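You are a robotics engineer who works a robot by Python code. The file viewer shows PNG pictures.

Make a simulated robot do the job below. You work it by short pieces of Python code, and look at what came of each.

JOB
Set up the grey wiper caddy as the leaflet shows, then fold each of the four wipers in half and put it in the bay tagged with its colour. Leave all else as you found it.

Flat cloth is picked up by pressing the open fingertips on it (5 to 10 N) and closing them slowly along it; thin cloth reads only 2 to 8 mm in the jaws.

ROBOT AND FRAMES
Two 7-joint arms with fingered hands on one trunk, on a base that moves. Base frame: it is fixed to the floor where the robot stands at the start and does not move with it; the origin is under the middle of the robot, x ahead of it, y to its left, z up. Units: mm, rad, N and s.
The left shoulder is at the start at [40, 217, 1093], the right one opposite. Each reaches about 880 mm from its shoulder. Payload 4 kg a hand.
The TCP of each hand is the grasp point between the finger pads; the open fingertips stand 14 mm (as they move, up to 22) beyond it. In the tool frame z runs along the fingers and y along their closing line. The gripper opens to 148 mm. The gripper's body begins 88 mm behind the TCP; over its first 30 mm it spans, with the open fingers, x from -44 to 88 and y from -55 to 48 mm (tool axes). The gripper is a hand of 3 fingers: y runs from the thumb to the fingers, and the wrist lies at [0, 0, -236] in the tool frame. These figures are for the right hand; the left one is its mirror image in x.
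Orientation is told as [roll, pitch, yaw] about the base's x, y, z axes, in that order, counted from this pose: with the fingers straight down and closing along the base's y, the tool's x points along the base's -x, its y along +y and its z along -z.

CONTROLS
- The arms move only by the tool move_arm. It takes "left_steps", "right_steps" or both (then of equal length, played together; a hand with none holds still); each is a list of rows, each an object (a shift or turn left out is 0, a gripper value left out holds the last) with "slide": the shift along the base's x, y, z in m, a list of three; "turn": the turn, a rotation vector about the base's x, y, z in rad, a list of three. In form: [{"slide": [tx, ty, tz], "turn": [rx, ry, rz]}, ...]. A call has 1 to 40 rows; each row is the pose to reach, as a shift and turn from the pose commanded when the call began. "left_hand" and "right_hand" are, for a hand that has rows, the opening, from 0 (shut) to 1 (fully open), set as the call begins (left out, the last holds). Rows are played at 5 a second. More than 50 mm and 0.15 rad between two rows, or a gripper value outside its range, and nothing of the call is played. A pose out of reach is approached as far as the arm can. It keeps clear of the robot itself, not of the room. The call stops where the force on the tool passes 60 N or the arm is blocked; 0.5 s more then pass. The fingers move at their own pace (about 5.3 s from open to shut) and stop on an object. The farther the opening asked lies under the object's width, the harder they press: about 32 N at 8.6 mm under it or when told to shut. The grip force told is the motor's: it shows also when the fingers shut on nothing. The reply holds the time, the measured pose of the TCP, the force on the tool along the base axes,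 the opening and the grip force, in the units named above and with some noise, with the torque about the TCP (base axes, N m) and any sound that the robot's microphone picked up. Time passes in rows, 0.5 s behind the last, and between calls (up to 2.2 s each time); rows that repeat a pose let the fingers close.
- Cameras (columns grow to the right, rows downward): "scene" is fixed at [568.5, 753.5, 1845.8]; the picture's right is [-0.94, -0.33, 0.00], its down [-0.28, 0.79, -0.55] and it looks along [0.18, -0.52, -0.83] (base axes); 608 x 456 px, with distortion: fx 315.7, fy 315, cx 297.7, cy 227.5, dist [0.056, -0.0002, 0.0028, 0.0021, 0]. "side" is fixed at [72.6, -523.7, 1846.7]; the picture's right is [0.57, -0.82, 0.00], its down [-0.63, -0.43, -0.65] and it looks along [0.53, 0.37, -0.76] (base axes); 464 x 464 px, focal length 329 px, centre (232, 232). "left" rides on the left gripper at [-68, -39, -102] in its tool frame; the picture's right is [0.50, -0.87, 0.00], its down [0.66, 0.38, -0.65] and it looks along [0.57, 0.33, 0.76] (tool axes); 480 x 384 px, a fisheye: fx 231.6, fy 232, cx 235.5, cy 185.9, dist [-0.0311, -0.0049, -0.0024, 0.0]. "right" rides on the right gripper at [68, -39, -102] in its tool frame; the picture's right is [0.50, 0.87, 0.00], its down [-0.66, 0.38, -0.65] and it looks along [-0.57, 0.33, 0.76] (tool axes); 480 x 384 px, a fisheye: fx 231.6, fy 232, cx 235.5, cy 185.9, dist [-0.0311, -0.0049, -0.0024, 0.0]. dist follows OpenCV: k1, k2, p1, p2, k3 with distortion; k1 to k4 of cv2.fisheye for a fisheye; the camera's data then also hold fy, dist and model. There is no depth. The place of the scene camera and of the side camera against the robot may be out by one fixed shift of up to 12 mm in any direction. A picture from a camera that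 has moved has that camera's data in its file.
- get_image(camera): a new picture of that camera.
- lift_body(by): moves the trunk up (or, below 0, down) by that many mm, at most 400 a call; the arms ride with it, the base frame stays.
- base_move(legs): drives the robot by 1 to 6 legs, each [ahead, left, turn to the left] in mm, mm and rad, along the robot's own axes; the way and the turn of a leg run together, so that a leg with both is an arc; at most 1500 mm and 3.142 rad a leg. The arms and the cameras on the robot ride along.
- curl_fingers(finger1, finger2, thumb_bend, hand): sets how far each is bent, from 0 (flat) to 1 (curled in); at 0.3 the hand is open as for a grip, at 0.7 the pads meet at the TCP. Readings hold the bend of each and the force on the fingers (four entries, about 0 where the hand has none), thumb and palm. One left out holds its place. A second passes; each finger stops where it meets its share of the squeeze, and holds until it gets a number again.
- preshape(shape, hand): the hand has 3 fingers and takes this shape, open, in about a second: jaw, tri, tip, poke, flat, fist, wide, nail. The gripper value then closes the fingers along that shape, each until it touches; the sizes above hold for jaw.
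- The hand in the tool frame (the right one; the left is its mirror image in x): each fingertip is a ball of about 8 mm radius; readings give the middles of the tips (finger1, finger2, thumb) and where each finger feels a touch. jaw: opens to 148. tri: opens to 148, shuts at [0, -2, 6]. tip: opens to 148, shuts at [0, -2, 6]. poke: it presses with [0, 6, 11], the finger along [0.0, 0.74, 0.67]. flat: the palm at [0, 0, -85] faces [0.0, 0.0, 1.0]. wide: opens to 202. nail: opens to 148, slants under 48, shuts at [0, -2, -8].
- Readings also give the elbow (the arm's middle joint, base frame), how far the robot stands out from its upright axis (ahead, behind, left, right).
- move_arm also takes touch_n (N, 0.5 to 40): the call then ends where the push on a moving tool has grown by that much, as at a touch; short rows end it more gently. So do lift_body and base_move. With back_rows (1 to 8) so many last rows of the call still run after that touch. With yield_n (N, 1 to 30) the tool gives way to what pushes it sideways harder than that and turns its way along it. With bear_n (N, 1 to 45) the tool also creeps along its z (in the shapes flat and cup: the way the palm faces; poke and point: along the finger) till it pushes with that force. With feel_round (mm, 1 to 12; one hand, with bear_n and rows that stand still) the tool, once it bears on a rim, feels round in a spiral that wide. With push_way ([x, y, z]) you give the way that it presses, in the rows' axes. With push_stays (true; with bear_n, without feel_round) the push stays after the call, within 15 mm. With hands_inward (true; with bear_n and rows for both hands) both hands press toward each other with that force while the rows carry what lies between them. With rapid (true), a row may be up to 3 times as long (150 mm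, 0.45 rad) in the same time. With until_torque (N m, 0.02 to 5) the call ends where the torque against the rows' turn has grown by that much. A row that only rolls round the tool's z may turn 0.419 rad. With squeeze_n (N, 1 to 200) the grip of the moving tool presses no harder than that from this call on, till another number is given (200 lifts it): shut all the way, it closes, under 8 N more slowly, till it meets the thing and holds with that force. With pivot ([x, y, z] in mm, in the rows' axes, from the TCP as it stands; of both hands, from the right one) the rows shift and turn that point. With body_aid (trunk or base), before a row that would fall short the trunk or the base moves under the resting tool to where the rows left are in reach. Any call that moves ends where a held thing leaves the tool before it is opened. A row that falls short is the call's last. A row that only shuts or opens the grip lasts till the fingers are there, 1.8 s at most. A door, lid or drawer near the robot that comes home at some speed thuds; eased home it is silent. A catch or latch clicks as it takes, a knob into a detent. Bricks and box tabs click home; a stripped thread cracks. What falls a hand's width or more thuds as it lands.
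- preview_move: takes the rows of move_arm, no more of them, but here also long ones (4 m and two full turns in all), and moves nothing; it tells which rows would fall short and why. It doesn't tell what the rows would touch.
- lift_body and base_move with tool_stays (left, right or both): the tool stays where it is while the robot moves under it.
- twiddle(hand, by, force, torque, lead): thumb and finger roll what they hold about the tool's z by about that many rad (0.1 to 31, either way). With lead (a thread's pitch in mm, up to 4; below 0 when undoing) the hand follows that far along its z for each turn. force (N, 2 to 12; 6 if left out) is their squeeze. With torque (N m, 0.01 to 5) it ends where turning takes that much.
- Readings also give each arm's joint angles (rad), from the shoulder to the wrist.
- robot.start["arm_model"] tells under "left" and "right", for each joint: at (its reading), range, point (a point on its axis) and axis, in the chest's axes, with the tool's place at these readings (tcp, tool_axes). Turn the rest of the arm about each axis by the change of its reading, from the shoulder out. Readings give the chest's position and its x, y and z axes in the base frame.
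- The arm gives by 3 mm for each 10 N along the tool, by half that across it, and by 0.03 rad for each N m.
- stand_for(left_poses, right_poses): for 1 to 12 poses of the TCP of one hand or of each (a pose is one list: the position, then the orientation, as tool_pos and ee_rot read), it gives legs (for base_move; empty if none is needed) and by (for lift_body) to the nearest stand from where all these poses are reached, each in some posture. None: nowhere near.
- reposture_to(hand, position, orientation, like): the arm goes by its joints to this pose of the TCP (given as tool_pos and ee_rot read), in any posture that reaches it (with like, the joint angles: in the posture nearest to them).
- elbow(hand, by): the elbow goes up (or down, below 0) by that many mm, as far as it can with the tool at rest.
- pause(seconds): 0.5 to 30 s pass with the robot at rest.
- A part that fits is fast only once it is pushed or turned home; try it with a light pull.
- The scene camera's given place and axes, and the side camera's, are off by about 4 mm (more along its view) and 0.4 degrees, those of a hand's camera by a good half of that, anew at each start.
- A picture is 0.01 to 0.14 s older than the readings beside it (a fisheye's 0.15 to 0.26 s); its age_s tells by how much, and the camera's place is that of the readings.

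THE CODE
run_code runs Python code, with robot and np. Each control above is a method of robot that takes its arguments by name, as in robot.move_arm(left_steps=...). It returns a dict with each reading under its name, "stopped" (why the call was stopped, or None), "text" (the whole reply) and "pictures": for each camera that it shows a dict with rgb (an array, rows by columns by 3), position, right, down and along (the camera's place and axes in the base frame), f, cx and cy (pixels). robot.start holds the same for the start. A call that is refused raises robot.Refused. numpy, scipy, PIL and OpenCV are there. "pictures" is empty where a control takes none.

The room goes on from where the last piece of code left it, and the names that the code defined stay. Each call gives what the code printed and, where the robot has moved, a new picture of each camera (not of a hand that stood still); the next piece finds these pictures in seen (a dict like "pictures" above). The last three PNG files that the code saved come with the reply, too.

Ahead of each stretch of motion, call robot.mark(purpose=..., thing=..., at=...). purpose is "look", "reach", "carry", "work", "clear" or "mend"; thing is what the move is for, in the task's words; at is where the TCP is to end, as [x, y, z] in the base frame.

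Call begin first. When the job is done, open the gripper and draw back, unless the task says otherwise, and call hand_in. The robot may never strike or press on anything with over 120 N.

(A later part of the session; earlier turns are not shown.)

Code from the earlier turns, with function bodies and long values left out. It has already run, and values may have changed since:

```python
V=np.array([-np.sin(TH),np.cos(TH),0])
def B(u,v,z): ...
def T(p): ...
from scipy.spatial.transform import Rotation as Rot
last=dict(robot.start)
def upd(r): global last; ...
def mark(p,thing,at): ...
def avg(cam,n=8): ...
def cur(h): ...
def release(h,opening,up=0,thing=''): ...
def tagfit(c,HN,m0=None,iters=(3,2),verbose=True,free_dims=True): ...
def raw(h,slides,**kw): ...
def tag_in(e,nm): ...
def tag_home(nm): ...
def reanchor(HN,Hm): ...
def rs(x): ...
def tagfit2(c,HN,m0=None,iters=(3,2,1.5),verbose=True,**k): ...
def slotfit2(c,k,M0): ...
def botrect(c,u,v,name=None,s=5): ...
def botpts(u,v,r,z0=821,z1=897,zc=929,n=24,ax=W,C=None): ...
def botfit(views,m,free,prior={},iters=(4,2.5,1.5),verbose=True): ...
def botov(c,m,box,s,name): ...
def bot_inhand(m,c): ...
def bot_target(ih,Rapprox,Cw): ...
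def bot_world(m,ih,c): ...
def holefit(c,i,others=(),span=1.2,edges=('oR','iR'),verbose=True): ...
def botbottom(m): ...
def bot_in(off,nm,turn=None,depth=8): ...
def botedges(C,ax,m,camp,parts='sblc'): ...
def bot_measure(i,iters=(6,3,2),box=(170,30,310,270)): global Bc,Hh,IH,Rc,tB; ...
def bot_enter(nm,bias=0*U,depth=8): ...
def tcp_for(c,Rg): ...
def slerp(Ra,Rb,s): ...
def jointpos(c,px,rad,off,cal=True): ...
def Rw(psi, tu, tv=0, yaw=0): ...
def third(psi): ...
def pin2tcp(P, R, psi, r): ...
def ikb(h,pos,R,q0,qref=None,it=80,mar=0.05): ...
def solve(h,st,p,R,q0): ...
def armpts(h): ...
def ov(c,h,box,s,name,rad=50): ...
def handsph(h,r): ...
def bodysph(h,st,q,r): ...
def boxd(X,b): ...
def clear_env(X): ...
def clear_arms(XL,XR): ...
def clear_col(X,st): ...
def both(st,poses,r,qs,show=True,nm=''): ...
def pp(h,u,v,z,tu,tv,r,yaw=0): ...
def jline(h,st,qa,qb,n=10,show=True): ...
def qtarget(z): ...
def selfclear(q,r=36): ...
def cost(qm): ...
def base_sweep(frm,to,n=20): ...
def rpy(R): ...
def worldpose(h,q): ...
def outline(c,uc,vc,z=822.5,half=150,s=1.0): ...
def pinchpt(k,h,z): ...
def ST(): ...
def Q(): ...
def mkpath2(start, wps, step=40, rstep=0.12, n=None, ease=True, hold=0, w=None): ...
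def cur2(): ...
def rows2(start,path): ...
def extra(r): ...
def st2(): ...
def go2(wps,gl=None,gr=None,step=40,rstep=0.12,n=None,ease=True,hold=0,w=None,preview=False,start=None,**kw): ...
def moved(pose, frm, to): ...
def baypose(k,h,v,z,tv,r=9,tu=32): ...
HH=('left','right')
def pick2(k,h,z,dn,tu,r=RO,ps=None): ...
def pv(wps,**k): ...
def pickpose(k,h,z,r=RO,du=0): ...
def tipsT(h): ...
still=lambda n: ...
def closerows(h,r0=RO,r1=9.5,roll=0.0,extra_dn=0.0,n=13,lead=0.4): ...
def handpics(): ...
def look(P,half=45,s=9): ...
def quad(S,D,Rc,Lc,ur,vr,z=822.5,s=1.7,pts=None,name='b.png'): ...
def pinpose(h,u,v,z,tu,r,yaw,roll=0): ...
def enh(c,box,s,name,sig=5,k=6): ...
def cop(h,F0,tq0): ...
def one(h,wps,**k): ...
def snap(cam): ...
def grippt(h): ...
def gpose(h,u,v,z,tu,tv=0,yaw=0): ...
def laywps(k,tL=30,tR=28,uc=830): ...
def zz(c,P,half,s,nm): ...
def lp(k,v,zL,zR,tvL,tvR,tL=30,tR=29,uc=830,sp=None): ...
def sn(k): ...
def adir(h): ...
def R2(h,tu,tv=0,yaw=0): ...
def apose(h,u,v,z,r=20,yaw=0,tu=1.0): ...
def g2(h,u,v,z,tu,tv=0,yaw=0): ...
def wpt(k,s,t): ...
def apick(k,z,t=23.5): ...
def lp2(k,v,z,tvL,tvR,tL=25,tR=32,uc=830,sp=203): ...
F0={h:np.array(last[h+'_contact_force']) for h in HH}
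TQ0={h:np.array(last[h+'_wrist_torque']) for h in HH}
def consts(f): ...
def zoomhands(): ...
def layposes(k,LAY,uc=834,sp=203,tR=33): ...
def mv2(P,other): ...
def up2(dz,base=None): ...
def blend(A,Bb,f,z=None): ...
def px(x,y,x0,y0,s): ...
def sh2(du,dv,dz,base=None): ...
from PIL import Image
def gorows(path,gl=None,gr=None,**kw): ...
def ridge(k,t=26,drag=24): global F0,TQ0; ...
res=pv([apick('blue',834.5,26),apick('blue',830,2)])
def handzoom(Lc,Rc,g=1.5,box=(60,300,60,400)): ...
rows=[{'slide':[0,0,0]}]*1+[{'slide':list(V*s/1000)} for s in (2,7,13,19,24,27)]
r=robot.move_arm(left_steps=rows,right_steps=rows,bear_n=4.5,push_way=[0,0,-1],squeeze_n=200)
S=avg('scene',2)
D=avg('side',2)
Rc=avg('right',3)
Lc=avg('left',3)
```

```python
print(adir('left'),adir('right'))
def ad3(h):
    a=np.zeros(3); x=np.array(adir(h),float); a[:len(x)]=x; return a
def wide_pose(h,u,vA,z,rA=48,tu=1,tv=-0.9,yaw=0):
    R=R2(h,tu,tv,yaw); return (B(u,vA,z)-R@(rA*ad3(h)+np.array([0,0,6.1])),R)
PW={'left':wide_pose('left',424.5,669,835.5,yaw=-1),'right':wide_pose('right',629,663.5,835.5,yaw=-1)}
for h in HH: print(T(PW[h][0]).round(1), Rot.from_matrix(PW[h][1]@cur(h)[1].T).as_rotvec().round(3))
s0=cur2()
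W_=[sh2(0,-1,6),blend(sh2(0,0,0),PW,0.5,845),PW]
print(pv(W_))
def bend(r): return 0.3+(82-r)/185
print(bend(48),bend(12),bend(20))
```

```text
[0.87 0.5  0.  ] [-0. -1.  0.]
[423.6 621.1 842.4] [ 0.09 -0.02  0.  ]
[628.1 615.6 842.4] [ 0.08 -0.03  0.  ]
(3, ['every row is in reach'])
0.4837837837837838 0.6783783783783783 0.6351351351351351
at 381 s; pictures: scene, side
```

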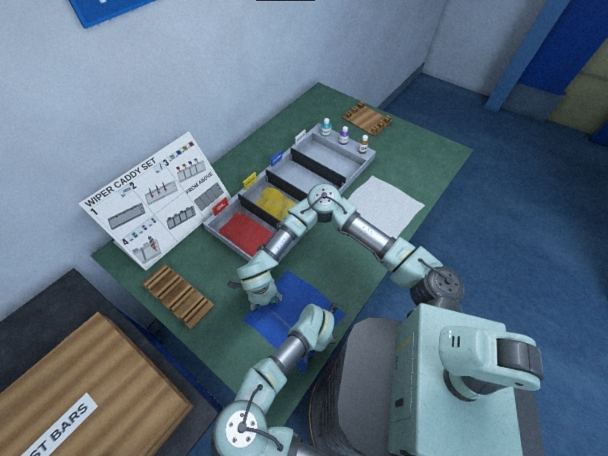

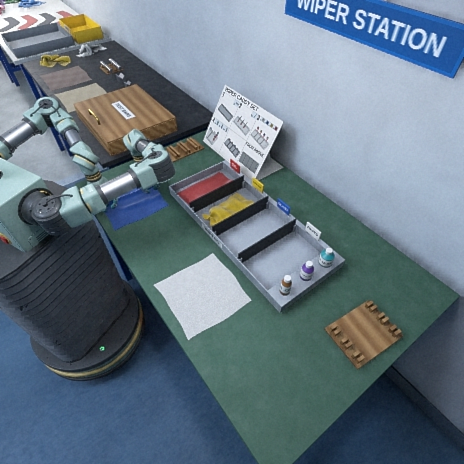

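```python
PW={'left':wide_pose('left',424.5,669,842,yaw=-1),'right':wide_pose('right',629,663.5,842,yaw=-1)}
mark('mend','blue wiper (set the tips on both sides of its middle line)',PW['right'][0])
s0=cur2()
gorows([sh2(0,-0.5,4),blend(s0,PW,0.25,846),blend(s0,PW,0.6,848.5),blend(s0,PW,0.9),PW])
def spread(bA=0.484,bB=0.678):
    r=robot.curl_fingers(finger1=bB,finger2=bB,thumb_bend=bA,hand='right'); upd(r)
    r=robot.curl_fingers(finger1=bB,finger2=bA,thumb_bend=bB,hand='left'); upd(r)
spread(); st2()
for h in HH: print(h,tipsT(h),last[h+'_bend'])
```

```text
left t 382.5 T [423.7 624.2 845.8] zdir [ 0.01 -0.01 -1.  ] ydir [0.87 0.49 0.01] F [ 1.  -1.1 -0.1] tq [0.19 0.18 0.  ] gap 24.1 gf 0.0 stop None
   q [ 1.8  -0.13 -1.81  1.97 -1.9   1.46 -1.39] elb [ 408.  894. 1169.] tips [[-17.0, 9.4, 6.4], [18.5, 10.0, 6.5], [0.9, -19.0, 5.8]] stand [106.8 612.7  23.3] chestz 1094.3
   ff [0.1, 0.1, 0.0, 0.1, 0.1, 0.1] meanF [0.24, 2.09, 9.9]
right t 382.5 T [628.  617.8 846. ] zdir [ 0.02 -0.02 -1.  ] ydir [-0.02 -1.    0.01] F [ 0.1 -0.4 -0.3] tq [0.07 0.02 0.  ] gap 22.9 gf 0.0 stop None
   q [ 1.72  0.71 -1.81  1.87 -2.05  1.69 -0.52] elb [ 580.  347. 1131.] tips [[16.4, 9.5, 5.6], [-16.7, 10.0, 6.4], [0.1, -21.0, 5.9]] stand [106.8 612.7  23.3] chestz 1094.3
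   ff [0.0, 0.0, 0.0, 0.0, 0.1, 0.1] meanF [-1.37, 0.43, 2.91]
left t 384.3 T [423.9 623.9 845.8] zdir [ 0.01 -0.01 -1.  ] ydir [0.87 0.49 0.01] F [ 1.2 -1.  -0.4] tq [0.17 0.19 0.  ] gap 9.2 gf 0.0 stop None
   q [ 1.8  -0.13 -1.81  1.97 -1.9   1.46 -1.39] elb [ 408.  893. 1169.] tips [[-12.1, 6.6, 5.6], [42.5, 23.9, 6.2], [-0.2, -12.8, 6.1]] stand [106.8 612.6  23.3] chestz 1094.3
   ff [0.0, 0.0, 0.0, 0.1, 0.0, 0.0] meanF [0.66, -1.19, -0.26]
right t 384.3 T [627.7 617.2 845.8] zdir [ 0.02 -0.01 -1.  ] ydir [-0.02 -1.    0.01] F [ 0.2 -0.3 -0.1] tq [ 0.07  0.04 -0.01] gap 41.8 gf 0.1 stop None
   q [ 1.72  0.71 -1.81  1.87 -2.05  1.69 -0.52] elb [ 580.  346. 1131.] tips [[11.4, 6.7, 6.0], [-11.4, 7.1, 5.7], [-0.2, -49.4, 5.5]] stand [106.8 612.6  23.3] chestz 1094.3
   ff [0.0, 0.1, 0.0, 0.0, 0.1, 0.0] meanF [0.26, -0.4, -0.14]
left [[435.6 616.5 840.4]
 [423.9 672.5 838.9]
 [412.9 617.3 839.6]] [0.66, 0.49, 0.67]
right [[639.1 610.2 840.2]
 [616.3 610.2 840. ]
 [628.5 666.5 839.6]] [0.67, 0.67, 0.48]
at 384 s; pictures: scene, right, left, side
```

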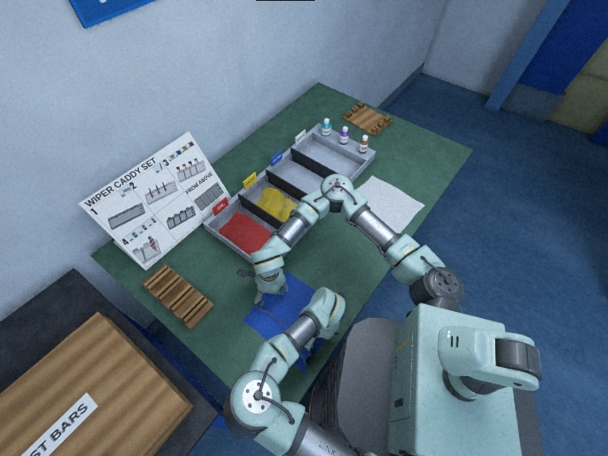

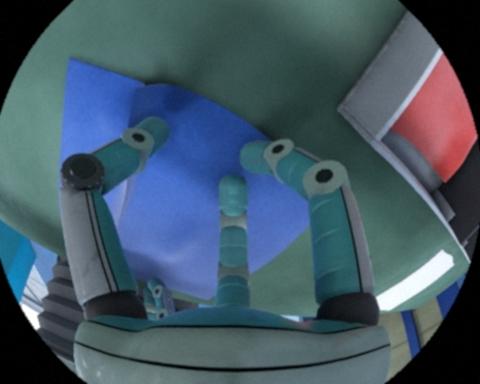

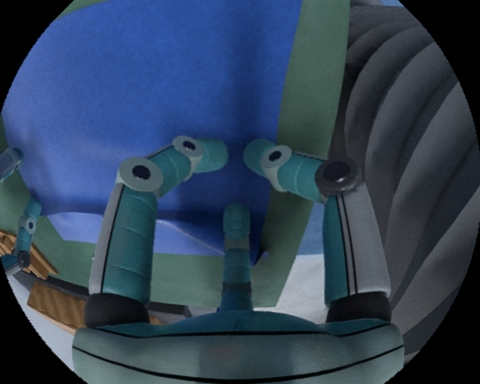

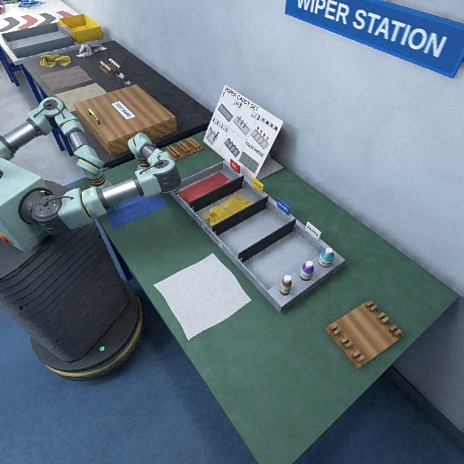

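```python
S=avg('scene',2); D=avg('side',2); Rc=avg('right',3); Lc=avg('left',3)
quad(S,D,Rc,Lc,(370,680),(490,800),s=1.7); handzoom(Lc,Rc)
```

```text
at 384 s; pictures: b.png, h.png
```

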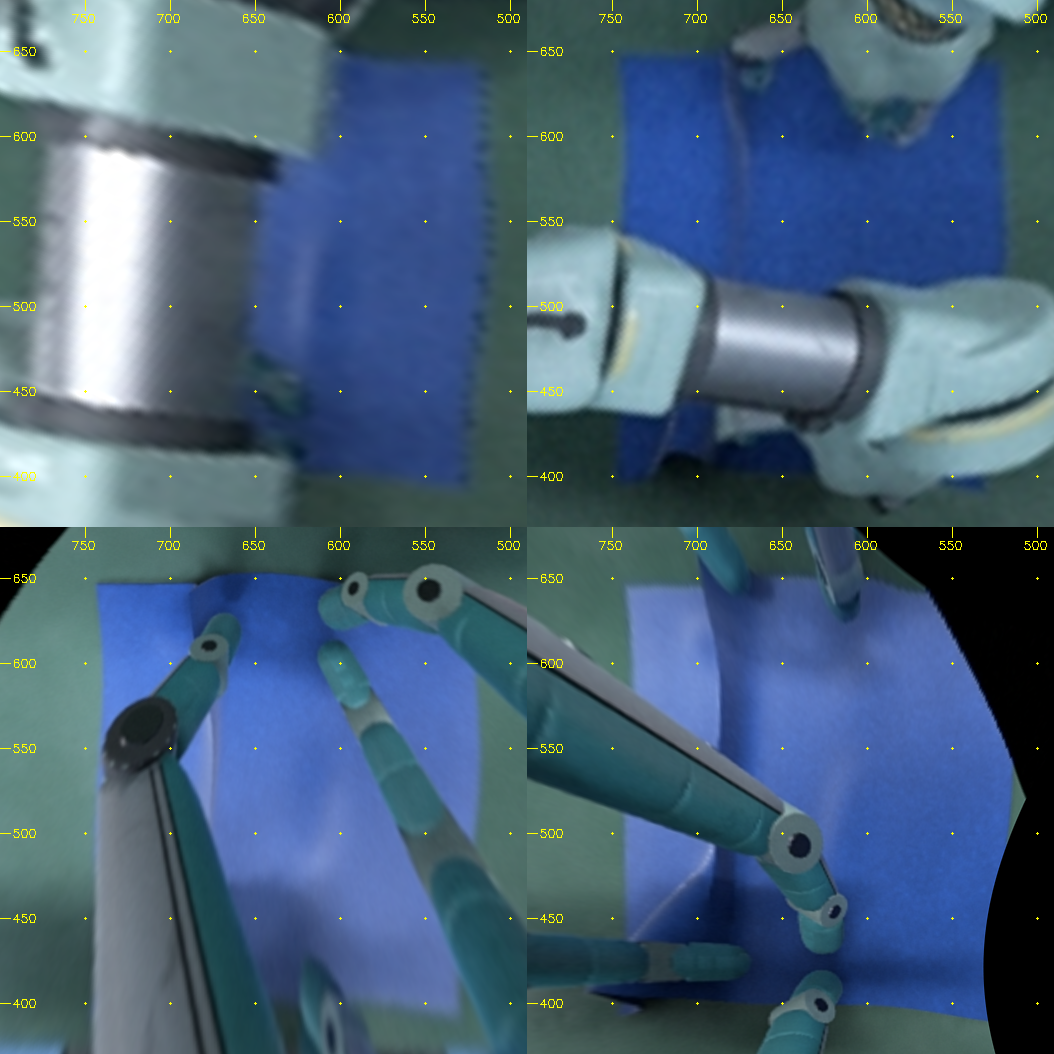

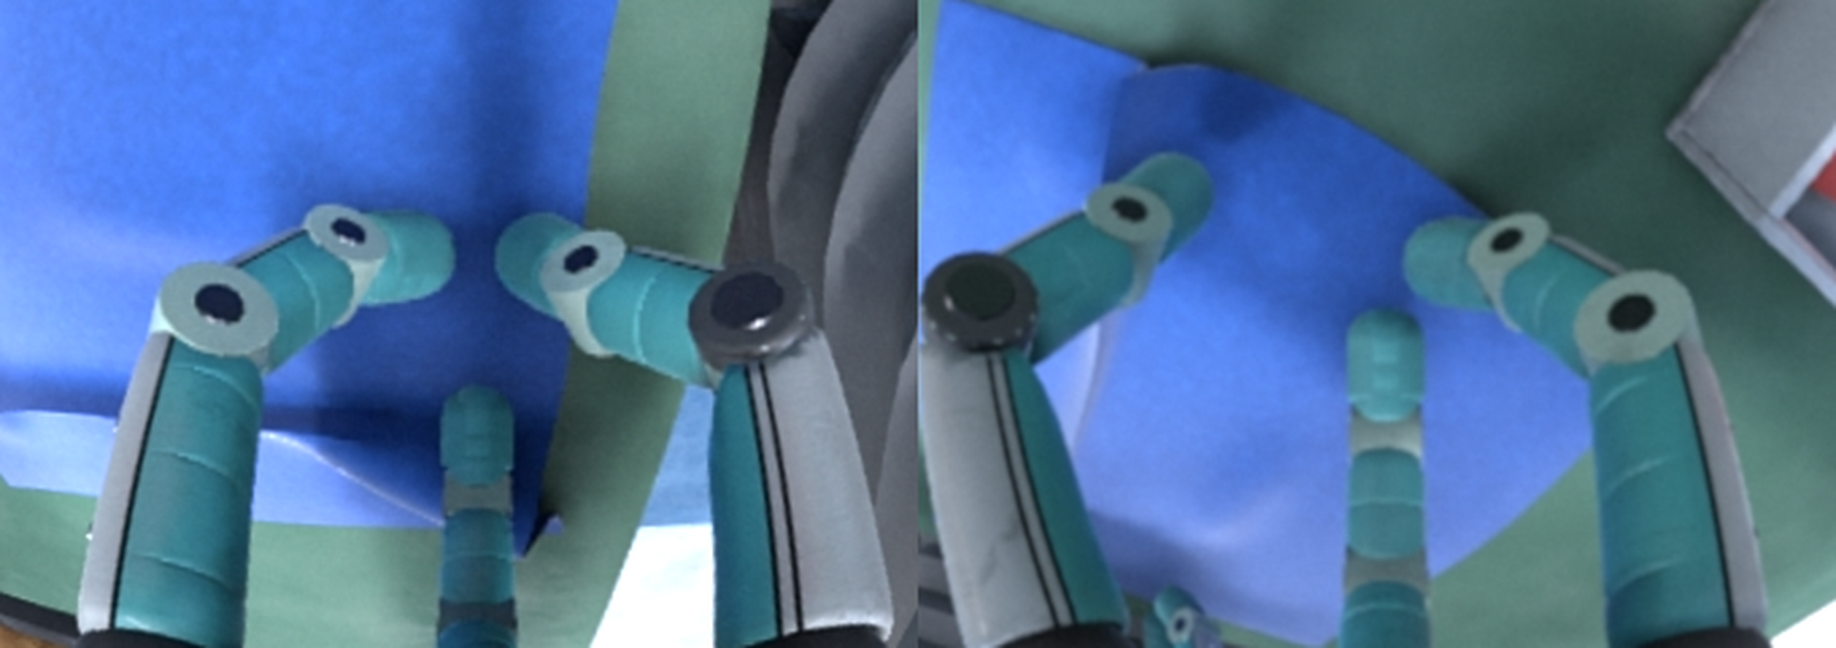

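```python
mark('work','blue wiper (pinch up its middle line)',cur('right')[0]+2*V+np.array([0,0,-9]))
F0={h:np.array(last[h+'_contact_force']) for h in HH}; TQ0={h:np.array(last[h+'_wrist_torque']) for h in HH}
def prow(dv): return [{'slide':list(V*dv*f/1000+np.array([0,0,z/1000]))} for f,z in ((1,0),(1,-1),(1,-1),(1,-1),(1,-1),(1,-1),(1,-1))]
r=robot.move_arm(left_steps=prow(5.5),right_steps=prow(2),bear_n=6,push_way=[0,0,-1])
upd(r); extra(r); st2()
for h in HH: print(h,tipsT(h),cop(h,F0[h],TQ0[h]),last[h+'_bend'])
```

```text
left t 386.0 T [423.1 628.6 837.2] zdir [ 0.01 -0.01 -1.  ] ydir [0.87 0.49 0.01] F [ 1.3 -0.1  6.7] tq [0.39 0.2  0.02] gap 8.9 gf 0.1 stop None
   q [ 1.79 -0.13 -1.83  1.97 -1.92  1.45 -1.38] elb [ 408.  896. 1164.] tips [[-12.1, 6.6, 5.6], [41.8, 25.3, 6.1], [-0.2, -12.8, 6.1]] stand [106.8 612.6  23.3] chestz 1094.4
   ff [0.0, 0.0, 0.1, 0.0, 0.0, 0.1] meanF [1.27, -0.61, 3.41]
right t 386.0 T [627.8 619.2 835.6] zdir [ 0.02 -0.01 -1.  ] ydir [-0.02 -1.    0.01] F [-1.  -2.   8.4] tq [ 0.03 -0.09  0.02] gap 42.2 gf 0.1 stop None
   q [ 1.69  0.7  -1.82  1.86 -2.06  1.67 -0.51] elb [ 582.  348. 1124.] tips [[11.4, 6.7, 6.0], [-11.4, 7.1, 5.7], [-0.2, -49.4, 5.5]] stand [106.8 612.6  23.3] chestz 1094.4
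   ff [0.1, 0.0, 0.1, 0.0, 0.0, 0.0] meanF [-0.66, -0.68, 3.51]
left [[434.9 621.2 831.9]
 [424.7 677.4 830.9]
 [412.1 622.1 831. ]] (array([-1.3, 30.7]), np.float64(7.1)) [0.66, 0.48, 0.67]
right [[639.2 612.2 829.9]
 [616.4 612.2 829.8]
 [628.7 668.5 829.4]] (array([15.3, -4.8]), np.float64(8.5)) [0.67, 0.67, 0.48]
at 386 s; pictures: scene, right, left, side
```

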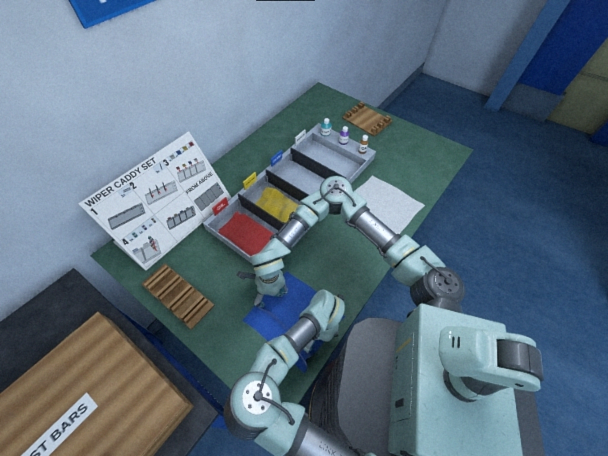

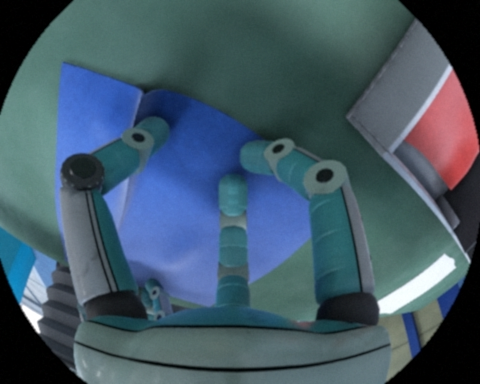

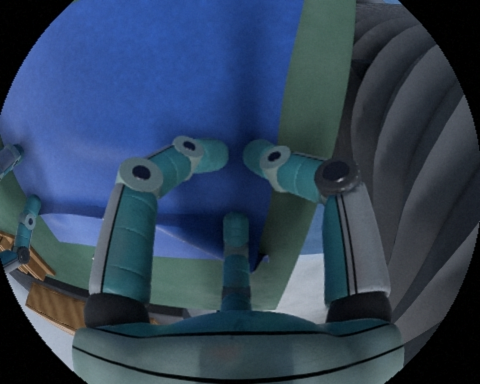

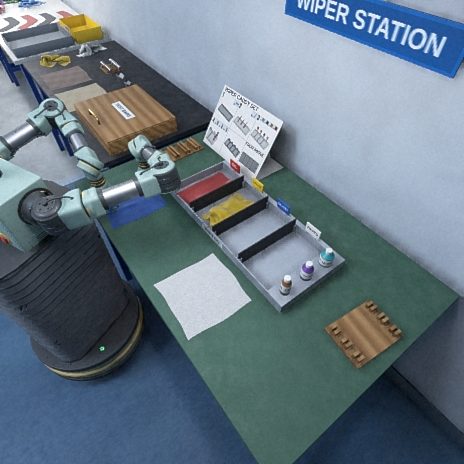

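```python
r=robot.curl_fingers(thumb_bend=0.59,hand='right'); upd(r)
r=robot.curl_fingers(finger2=0.59,hand='left'); upd(r)
st2()
for h in HH: print(h,tipsT(h),cop(h,F0[h],TQ0[h]),last[h+'_bend'])
```

```text
left t 387.9 T [423.2 631.7 838.3] zdir [ 0.01  0.01 -1.  ] ydir [0.87 0.49 0.01] F [1.  6.  8.9] tq [0.51 0.18 0.02] gap 8.9 gf 0.0 stop None
   q [ 1.79 -0.13 -1.83  1.97 -1.91  1.46 -1.39] elb [ 408.  894. 1167.] tips [[-12.1, 6.6, 5.6], [36.5, 22.2, 8.4], [-0.2, -12.8, 6.1]] stand [106.8 612.7  23.3] chestz 1094.3
   ff [0.0, 0.0, 0.1, 0.0, 0.0, 0.1] meanF [1.99, 3.59, 8.44]
right t 387.9 T [627.8 621.  836. ] zdir [ 0.02 -0.01 -1.  ] ydir [-0.02 -1.    0.01] F [-0.5  1.   6.3] tq [ 0.12 -0.12  0.  ] gap 26.3 gf 0.0 stop None
   q [ 1.69  0.7  -1.81  1.86 -2.06  1.67 -0.51] elb [ 582.  347. 1124.] tips [[11.4, 6.7, 6.0], [-12.7, 8.1, 6.2], [-0.5, -32.3, 5.9]] stand [106.8 612.7  23.3] chestz 1094.3
   ff [0.1, 0.0, 0.0, 0.0, 0.0, 0.0] meanF [-0.24, 1.05, 6.64]
left [[434.9 624.4 832.8]
 [424.8 674.4 830.1]
 [412.2 625.3 832. ]] (array([ 1.4, 36.7]), np.float64(9.3)) [0.66, 0.51, 0.67]
right [[639.2 614.1 830.3]
 [615.1 613.1 829.6]
 [628.  653.3 829.9]] (array([25.2,  8.4]), np.float64(6.4)) [0.67, 0.66, 0.57]
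at 388 s; pictures: scene, right, left, side
```

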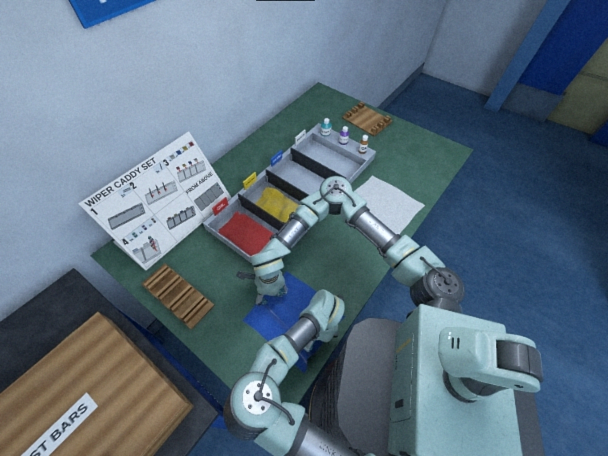

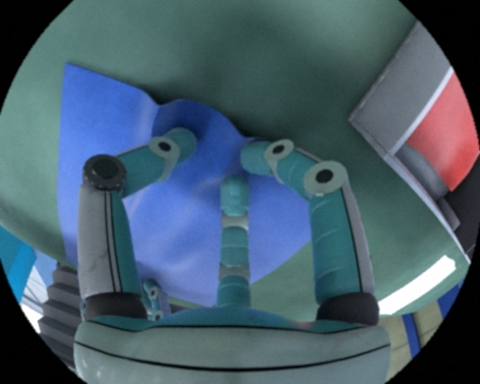

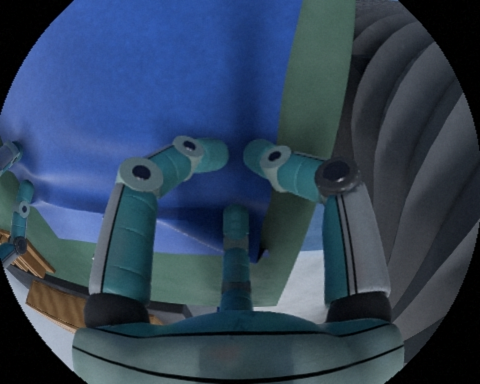

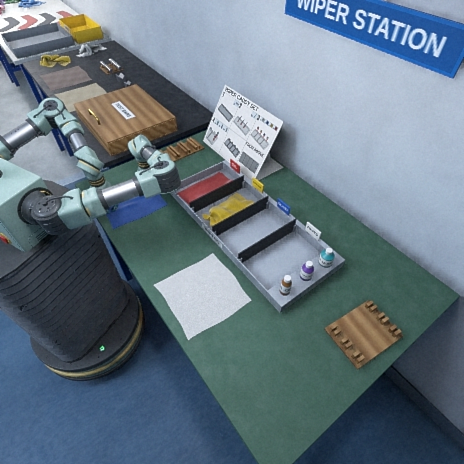

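```python
r=robot.move_arm(left_steps=[{'slide':[0,0,0.0012]}]); upd(r)
print(tipsT('left'),cop('left',F0['left'],TQ0['left']),last['left_bend'],last['left_fingertips'])
if last['left_bend'][1]<0.565:
    r=robot.curl_fingers(finger2=0.59,hand='left'); upd(r)
st2()
for h in HH: print(h,tipsT(h),cop(h,F0[h],TQ0[h]),last[h+'_bend'])
```

```text
[[435.2 623.4 832.6]
 [424.2 669.9 830.6]
 [412.5 624.3 831.8]] (array([11.8, 40.5]), np.float64(7.5)) [0.66, 0.53, 0.67] [[-12.1, 6.6, 5.6], [33.9, 19.6, 7.4], [-0.2, -12.8, 6.1]]
left t 389.7 T [423.4 630.4 837.9] zdir [ 0.01 -0.   -1.  ] ydir [0.87 0.49 0.01] F [1.2 2.8 4.4] tq [0.42 0.17 0.01] gap 8.9 gf 0.0 stop None
   q [ 1.79 -0.13 -1.83  1.97 -1.91  1.45 -1.39] elb [ 408.  896. 1165.] tips [[-12.1, 6.6, 5.6], [30.5, 18.0, 7.5], [-0.2, -12.8, 6.1]] stand [106.8 612.6  23.3] chestz 1094.3
   ff [0.0, 0.0, 0.0, 0.0, 0.0, 0.0] meanF [2.07, 2.33, 4.35]
right t 389.7 T [627.9 620.9 836. ] zdir [ 0.02 -0.01 -1.  ] ydir [-0.02 -1.    0.01] F [-0.6  1.2  6.3] tq [ 0.16 -0.06  0.01] gap 26.3 gf 0.0 stop None
   q [ 1.69  0.7  -1.81  1.86 -2.06  1.67 -0.51] elb [ 582.  347. 1124.] tips [[11.4, 6.7, 6.0], [-12.7, 8.1, 6.2], [-0.5, -32.3, 5.9]] stand [106.8 612.6  23.3] chestz 1094.3
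   ff [0.1, 0.0, 0.0, 0.0, 0.0, 0.1] meanF [-0.28, 1.54, 6.52]
left [[435.2 623.  832.5]
 [424.4 665.8 830.3]
 [412.4 624.  831.7]] (array([ 4.6, 52. ]), np.float64(4.8)) [0.66, 0.55, 0.67]
right [[639.3 614.  830.3]
 [615.1 613.  829.6]
 [628.  653.2 829.9]] (array([16.8, 13.8]), np.float64(6.4)) [0.67, 0.66, 0.57]
at 390 s; pictures: scene, side
```

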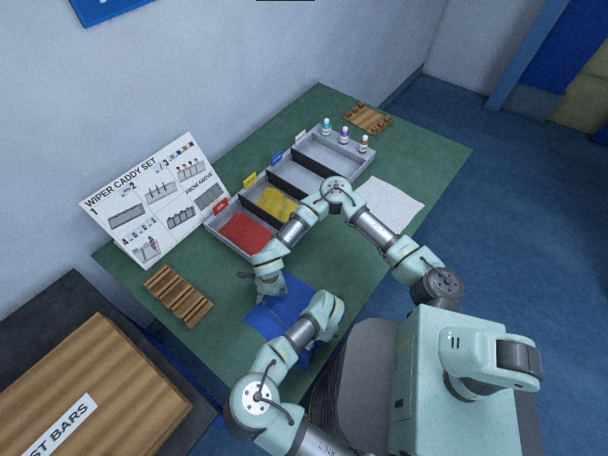

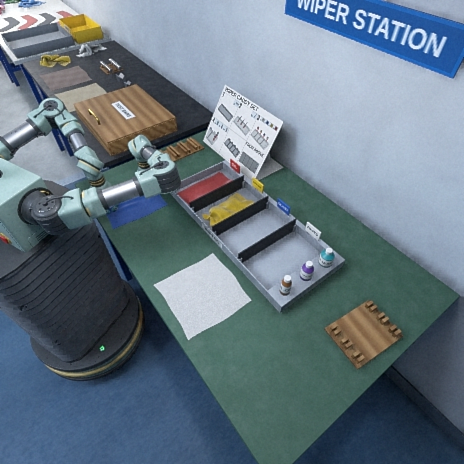

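```python
S=avg('scene',2); D=avg('side',2); Rc=avg('right',3); Lc=avg('left',3)
quad(S,D,Rc,Lc,(370,680),(490,800),s=1.7); handzoom(Lc,Rc)
```

```text
at 390 s; pictures: b.png, h.png
```

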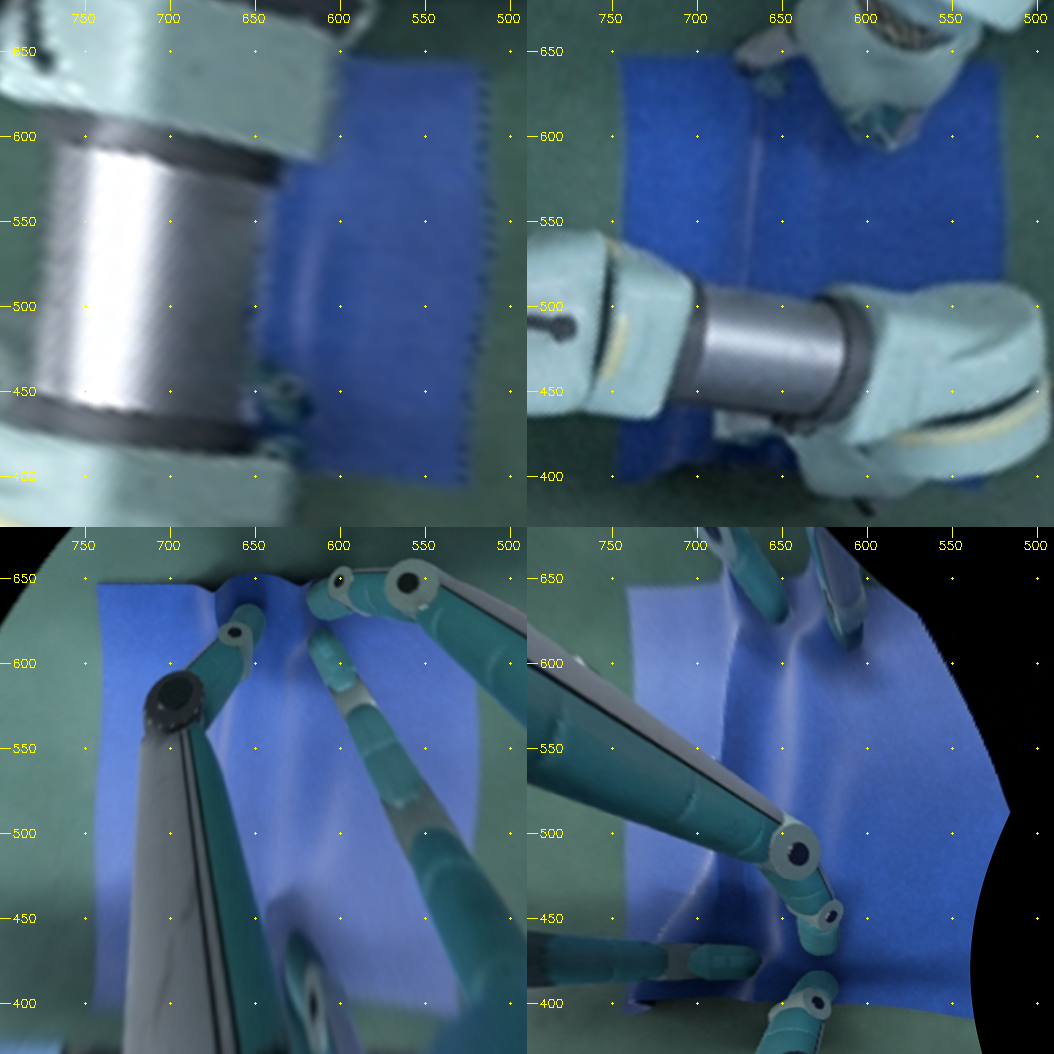

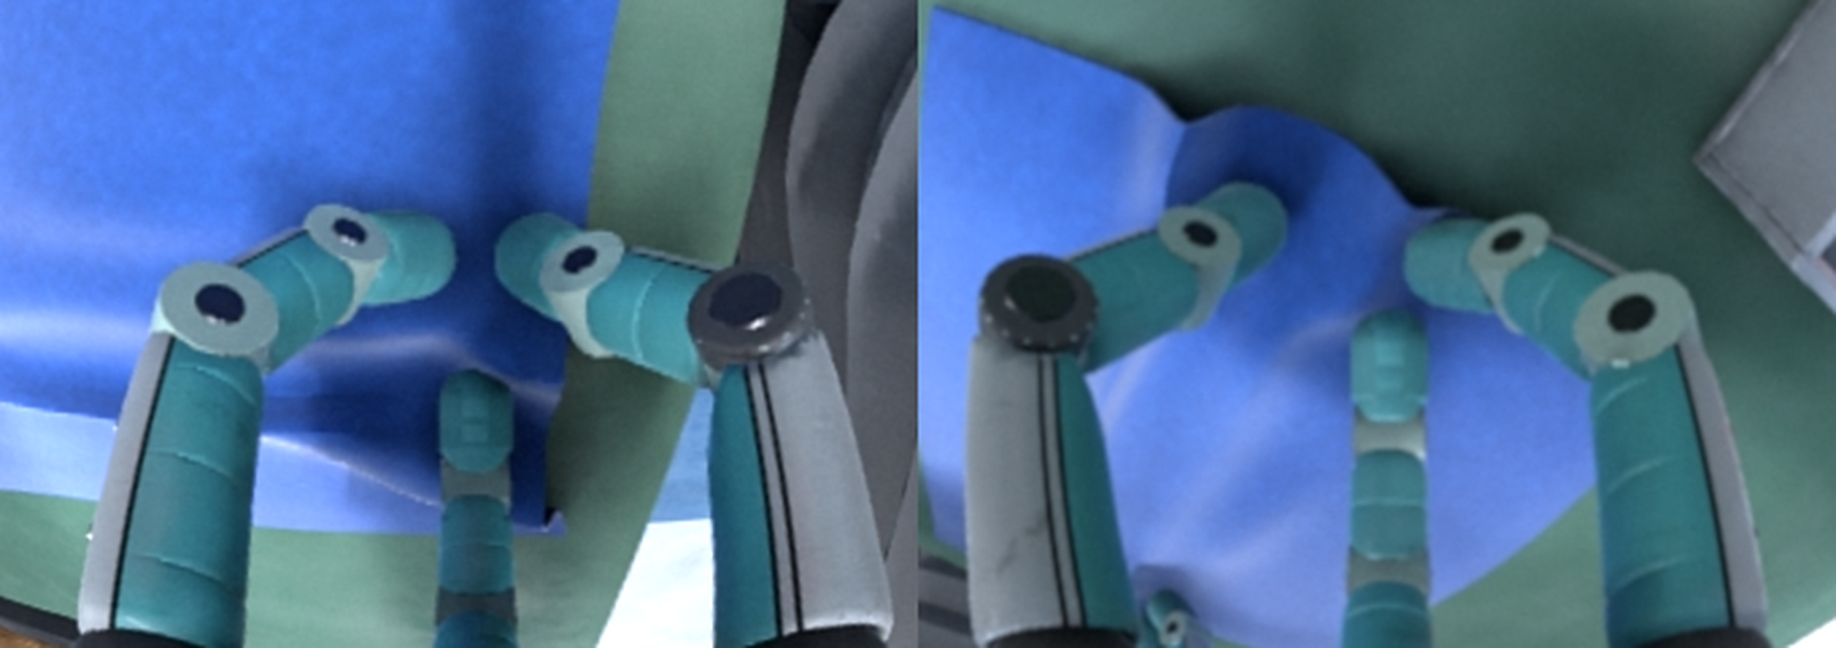

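```python
for h in ('left','right'):
    r=robot.curl_fingers(finger1=0.705,finger2=0.705,thumb_bend=0.715,hand=h); upd(r)
st2()
for h in HH: print(h,tipsT(h),cop(h,F0[h],TQ0[h]),last[h+'_bend'])
Rc=snap('right'); Lc=snap('left'); handzoom(Lc,Rc,box=(90,260,120,350))
```

```text
left t 392.4 T [423.6 630.5 839.1] zdir [ 0.02 -0.01 -1.  ] ydir [0.87 0.49 0.01] F [0.5 2.7 7.8] tq [ 0.26  0.   -0.01] gap 0.0 gf 0.1 stop None
   q [ 1.79 -0.13 -1.83  1.97 -1.91  1.45 -1.39] elb [ 408.  896. 1166.] tips [[-8.2, 4.3, 5.5], [11.7, 7.2, 8.1], [0.2, -7.3, 4.7]] stand [106.7 612.5  23.3] chestz 1094.3
   ff [0.0, 0.0, 0.0, 0.1, 0.0, 0.0] meanF [2.44, 6.56, 12.87]
right t 392.4 T [627.6 622.4 837. ] zdir [ 0.02 -0.01 -1.  ] ydir [-0.01 -1.    0.01] F [-1.1  5.1  7.5] tq [ 0.1  -0.03  0.01] gap 3.3 gf 0.1 stop None
   q [ 1.69  0.7  -1.81  1.86 -2.06  1.67 -0.51] elb [ 582.  348. 1124.] tips [[6.5, 4.5, 6.1], [-8.2, 5.3, 6.2], [0.1, -11.5, 7.1]] stand [106.7 612.5  23.3] chestz 1094.3
   ff [0.0, 0.0, 0.1, 0.0, 0.1, 0.0] meanF [0.61, 4.43, 7.79]
left [[431.4 625.4 833.7]
 [424.3 644.2 830.9]
 [417.2 627.1 834.3]] (array([23.1, 11.6]), np.float64(8.2)) [0.69, 0.66, 0.7]
right [[634.2 617.8 831. ]
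 [619.4 617.2 830.6]
 [628.  633.9 829.8]] (array([9.6, 4.6]), np.float64(7.6)) [0.7, 0.69, 0.69]
at 392 s; pictures: scene, right, left, side, h.png
```

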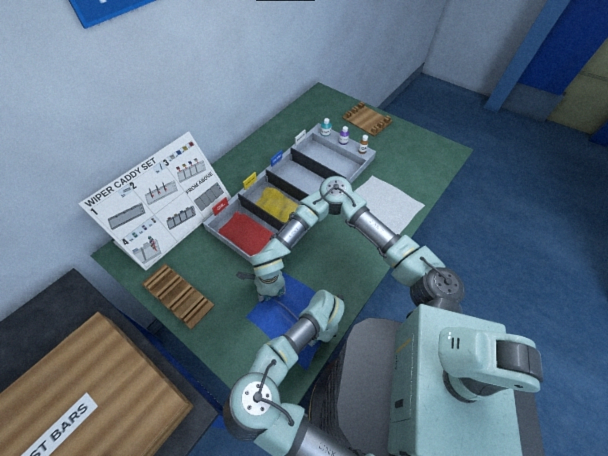

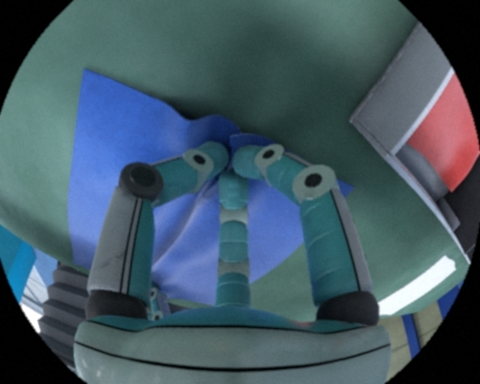

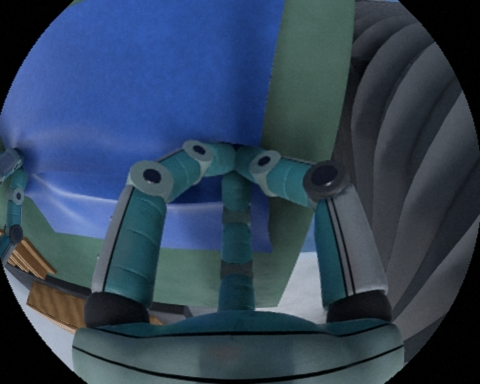

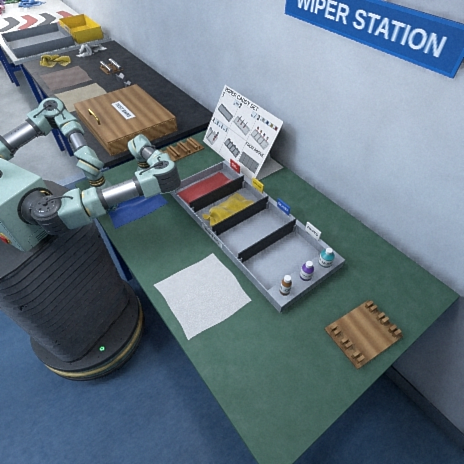

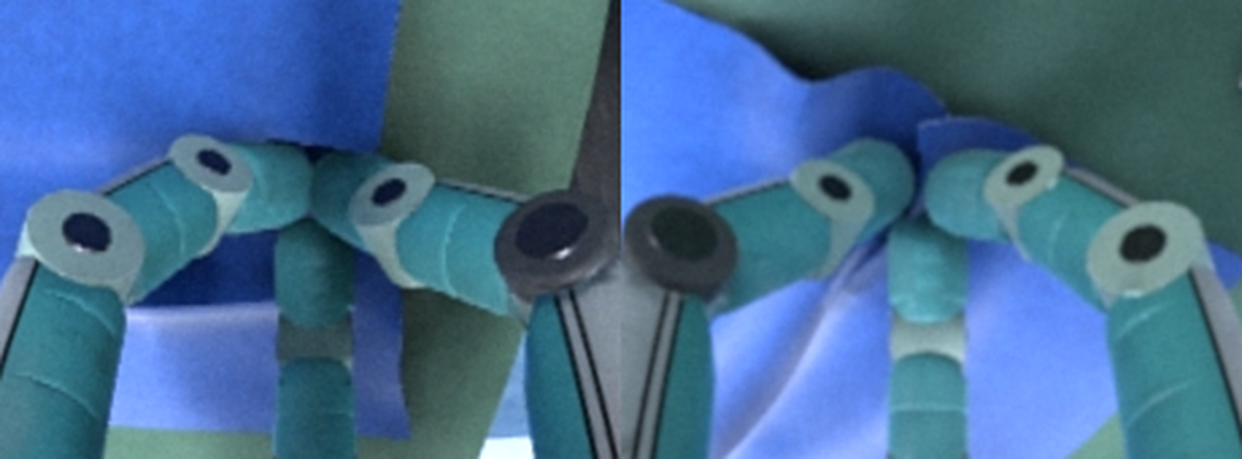

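```python
S=avg('scene',2); D=avg('side',2); Rc=avg('right',3); Lc=avg('left',4)
quad(S,D,Rc,Lc,(370,680),(490,800),s=1.7); handzoom(Lc,Rc,g=1.9,box=(70,300,0,340))
```

```text
at 392 s; pictures: b.png, h.png
```

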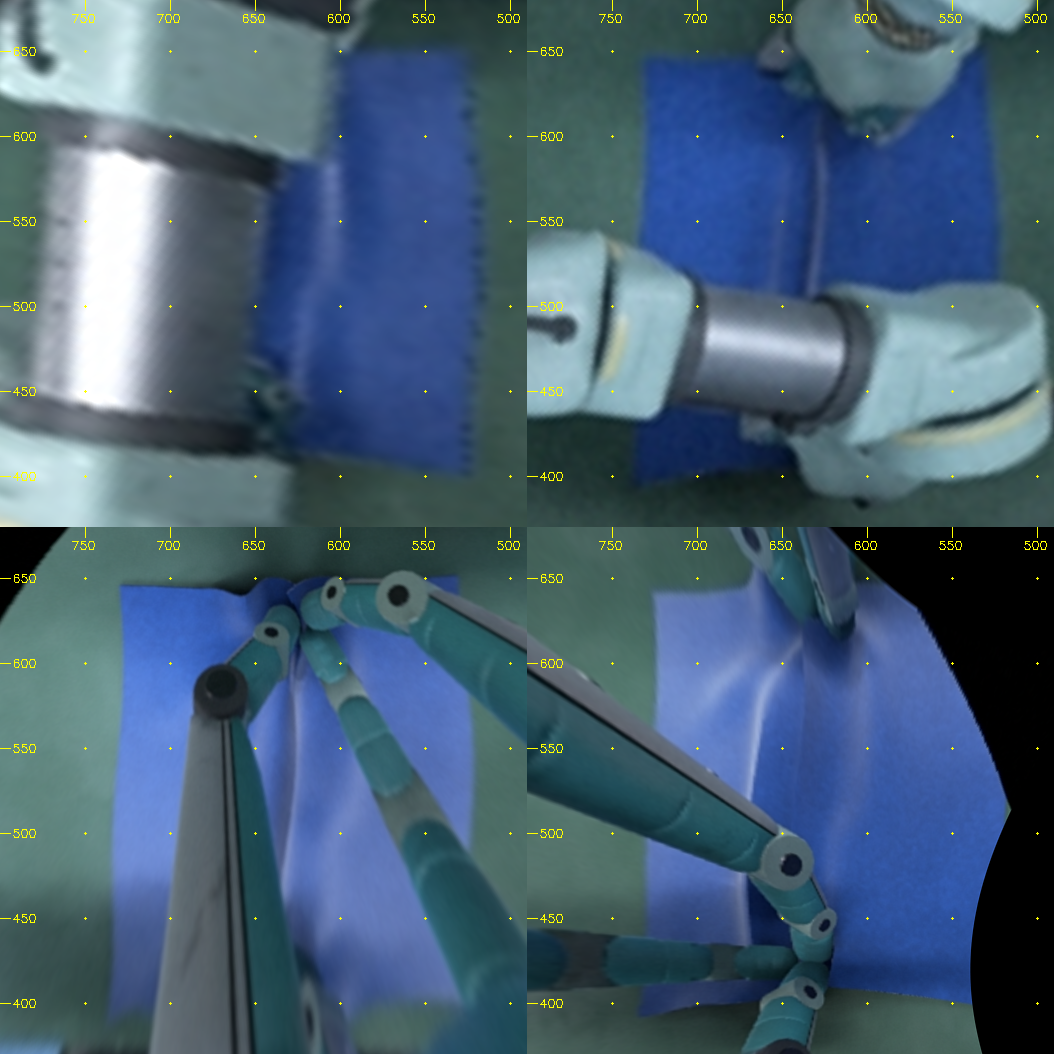

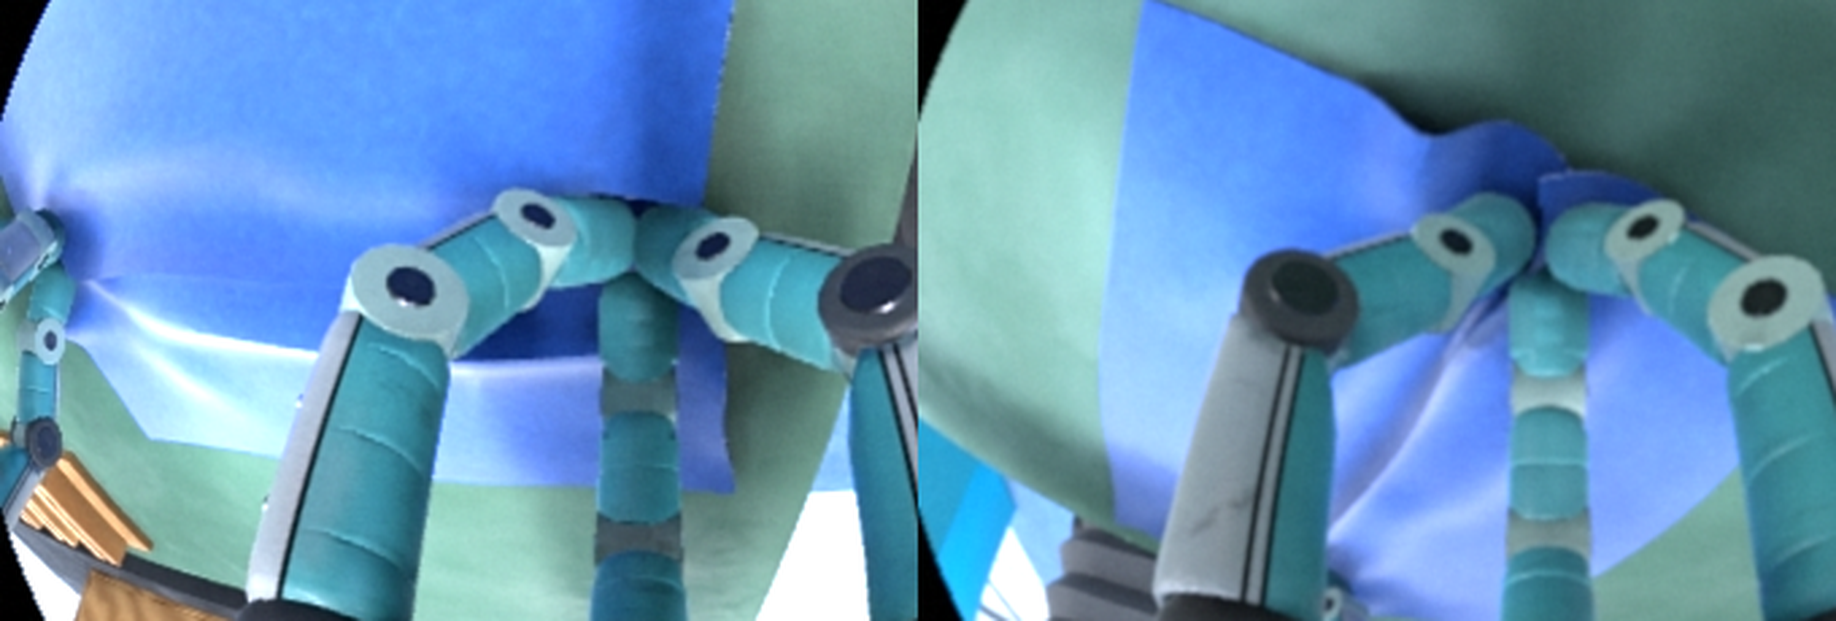

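```python
mark('carry','blue wiper',cur('right')[0]+np.array([0,0,30]))
rows=[{'slide':[0,0,z/1000]} for z in (1.2,2.4,4,7,12,20,30)]
r=robot.move_arm(left_steps=rows,right_steps=rows); upd(r); st2()
for h in HH: print(h,tipsT(h),last[h+'_bend'])
S=snap('scene'); D=snap('side'); Rc=snap('right'); Lc=snap('left')
quad(S,D,Rc,Lc,(370,680),(490,800),s=1.7); handzoom(Lc,Rc,g=1.7,box=(70,330,0,340))
```

```text
left t 394.4 T [423.7 628.7 866. ] zdir [ 0.01 -0.01 -1.  ] ydir [0.87 0.49 0.  ] F [ 0.5 -1.3 -0.9] tq [ 0.23  0.11 -0.01] gap 0.0 gf 0.2 stop None
   q [ 1.84 -0.11 -1.77  1.98 -1.85  1.48 -1.42] elb [ 402.  900. 1184.] tips [[-8.2, 4.3, 5.5], [9.8, 5.7, 8.6], [0.2, -7.3, 4.7]] stand [106.8 612.6  23.3] chestz 1094.3
   ff [0.0, 0.0, 0.1, 0.0, 0.0, 0.0] meanF [2.44, 6.56, 12.87]
right t 394.4 T [628.3 619.1 862.3] zdir [ 0.02 -0.01 -1.  ] ydir [-0.02 -1.    0.01] F [-0.2 -0.1 -0.8] tq [-0.01 -0.03  0.  ] gap 3.0 gf 0.0 stop None
   q [ 1.75  0.71 -1.81  1.87 -2.02  1.72 -0.53] elb [ 579.  347. 1140.] tips [[6.4, 5.7, 6.2], [-7.7, 6.3, 7.0], [-0.1, -10.0, 6.8]] stand [106.8 612.6  23.3] chestz 1094.3
   ff [0.0, 0.1, 0.0, 0.1, 0.1, 0.0] meanF [0.61, 4.43, 7.79]
left [[431.5 623.5 860.7]
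 [424.  639.9 857.3]
 [417.2 625.2 861.3]] [0.69, 0.67, 0.7]
right [[634.7 613.2 856.3]
 [620.6 612.9 855.3]
 [628.5 629.  855.4]] [0.69, 0.69, 0.7]
at 395 s; pictures: scene, right, left, side, b.png, h.png
```

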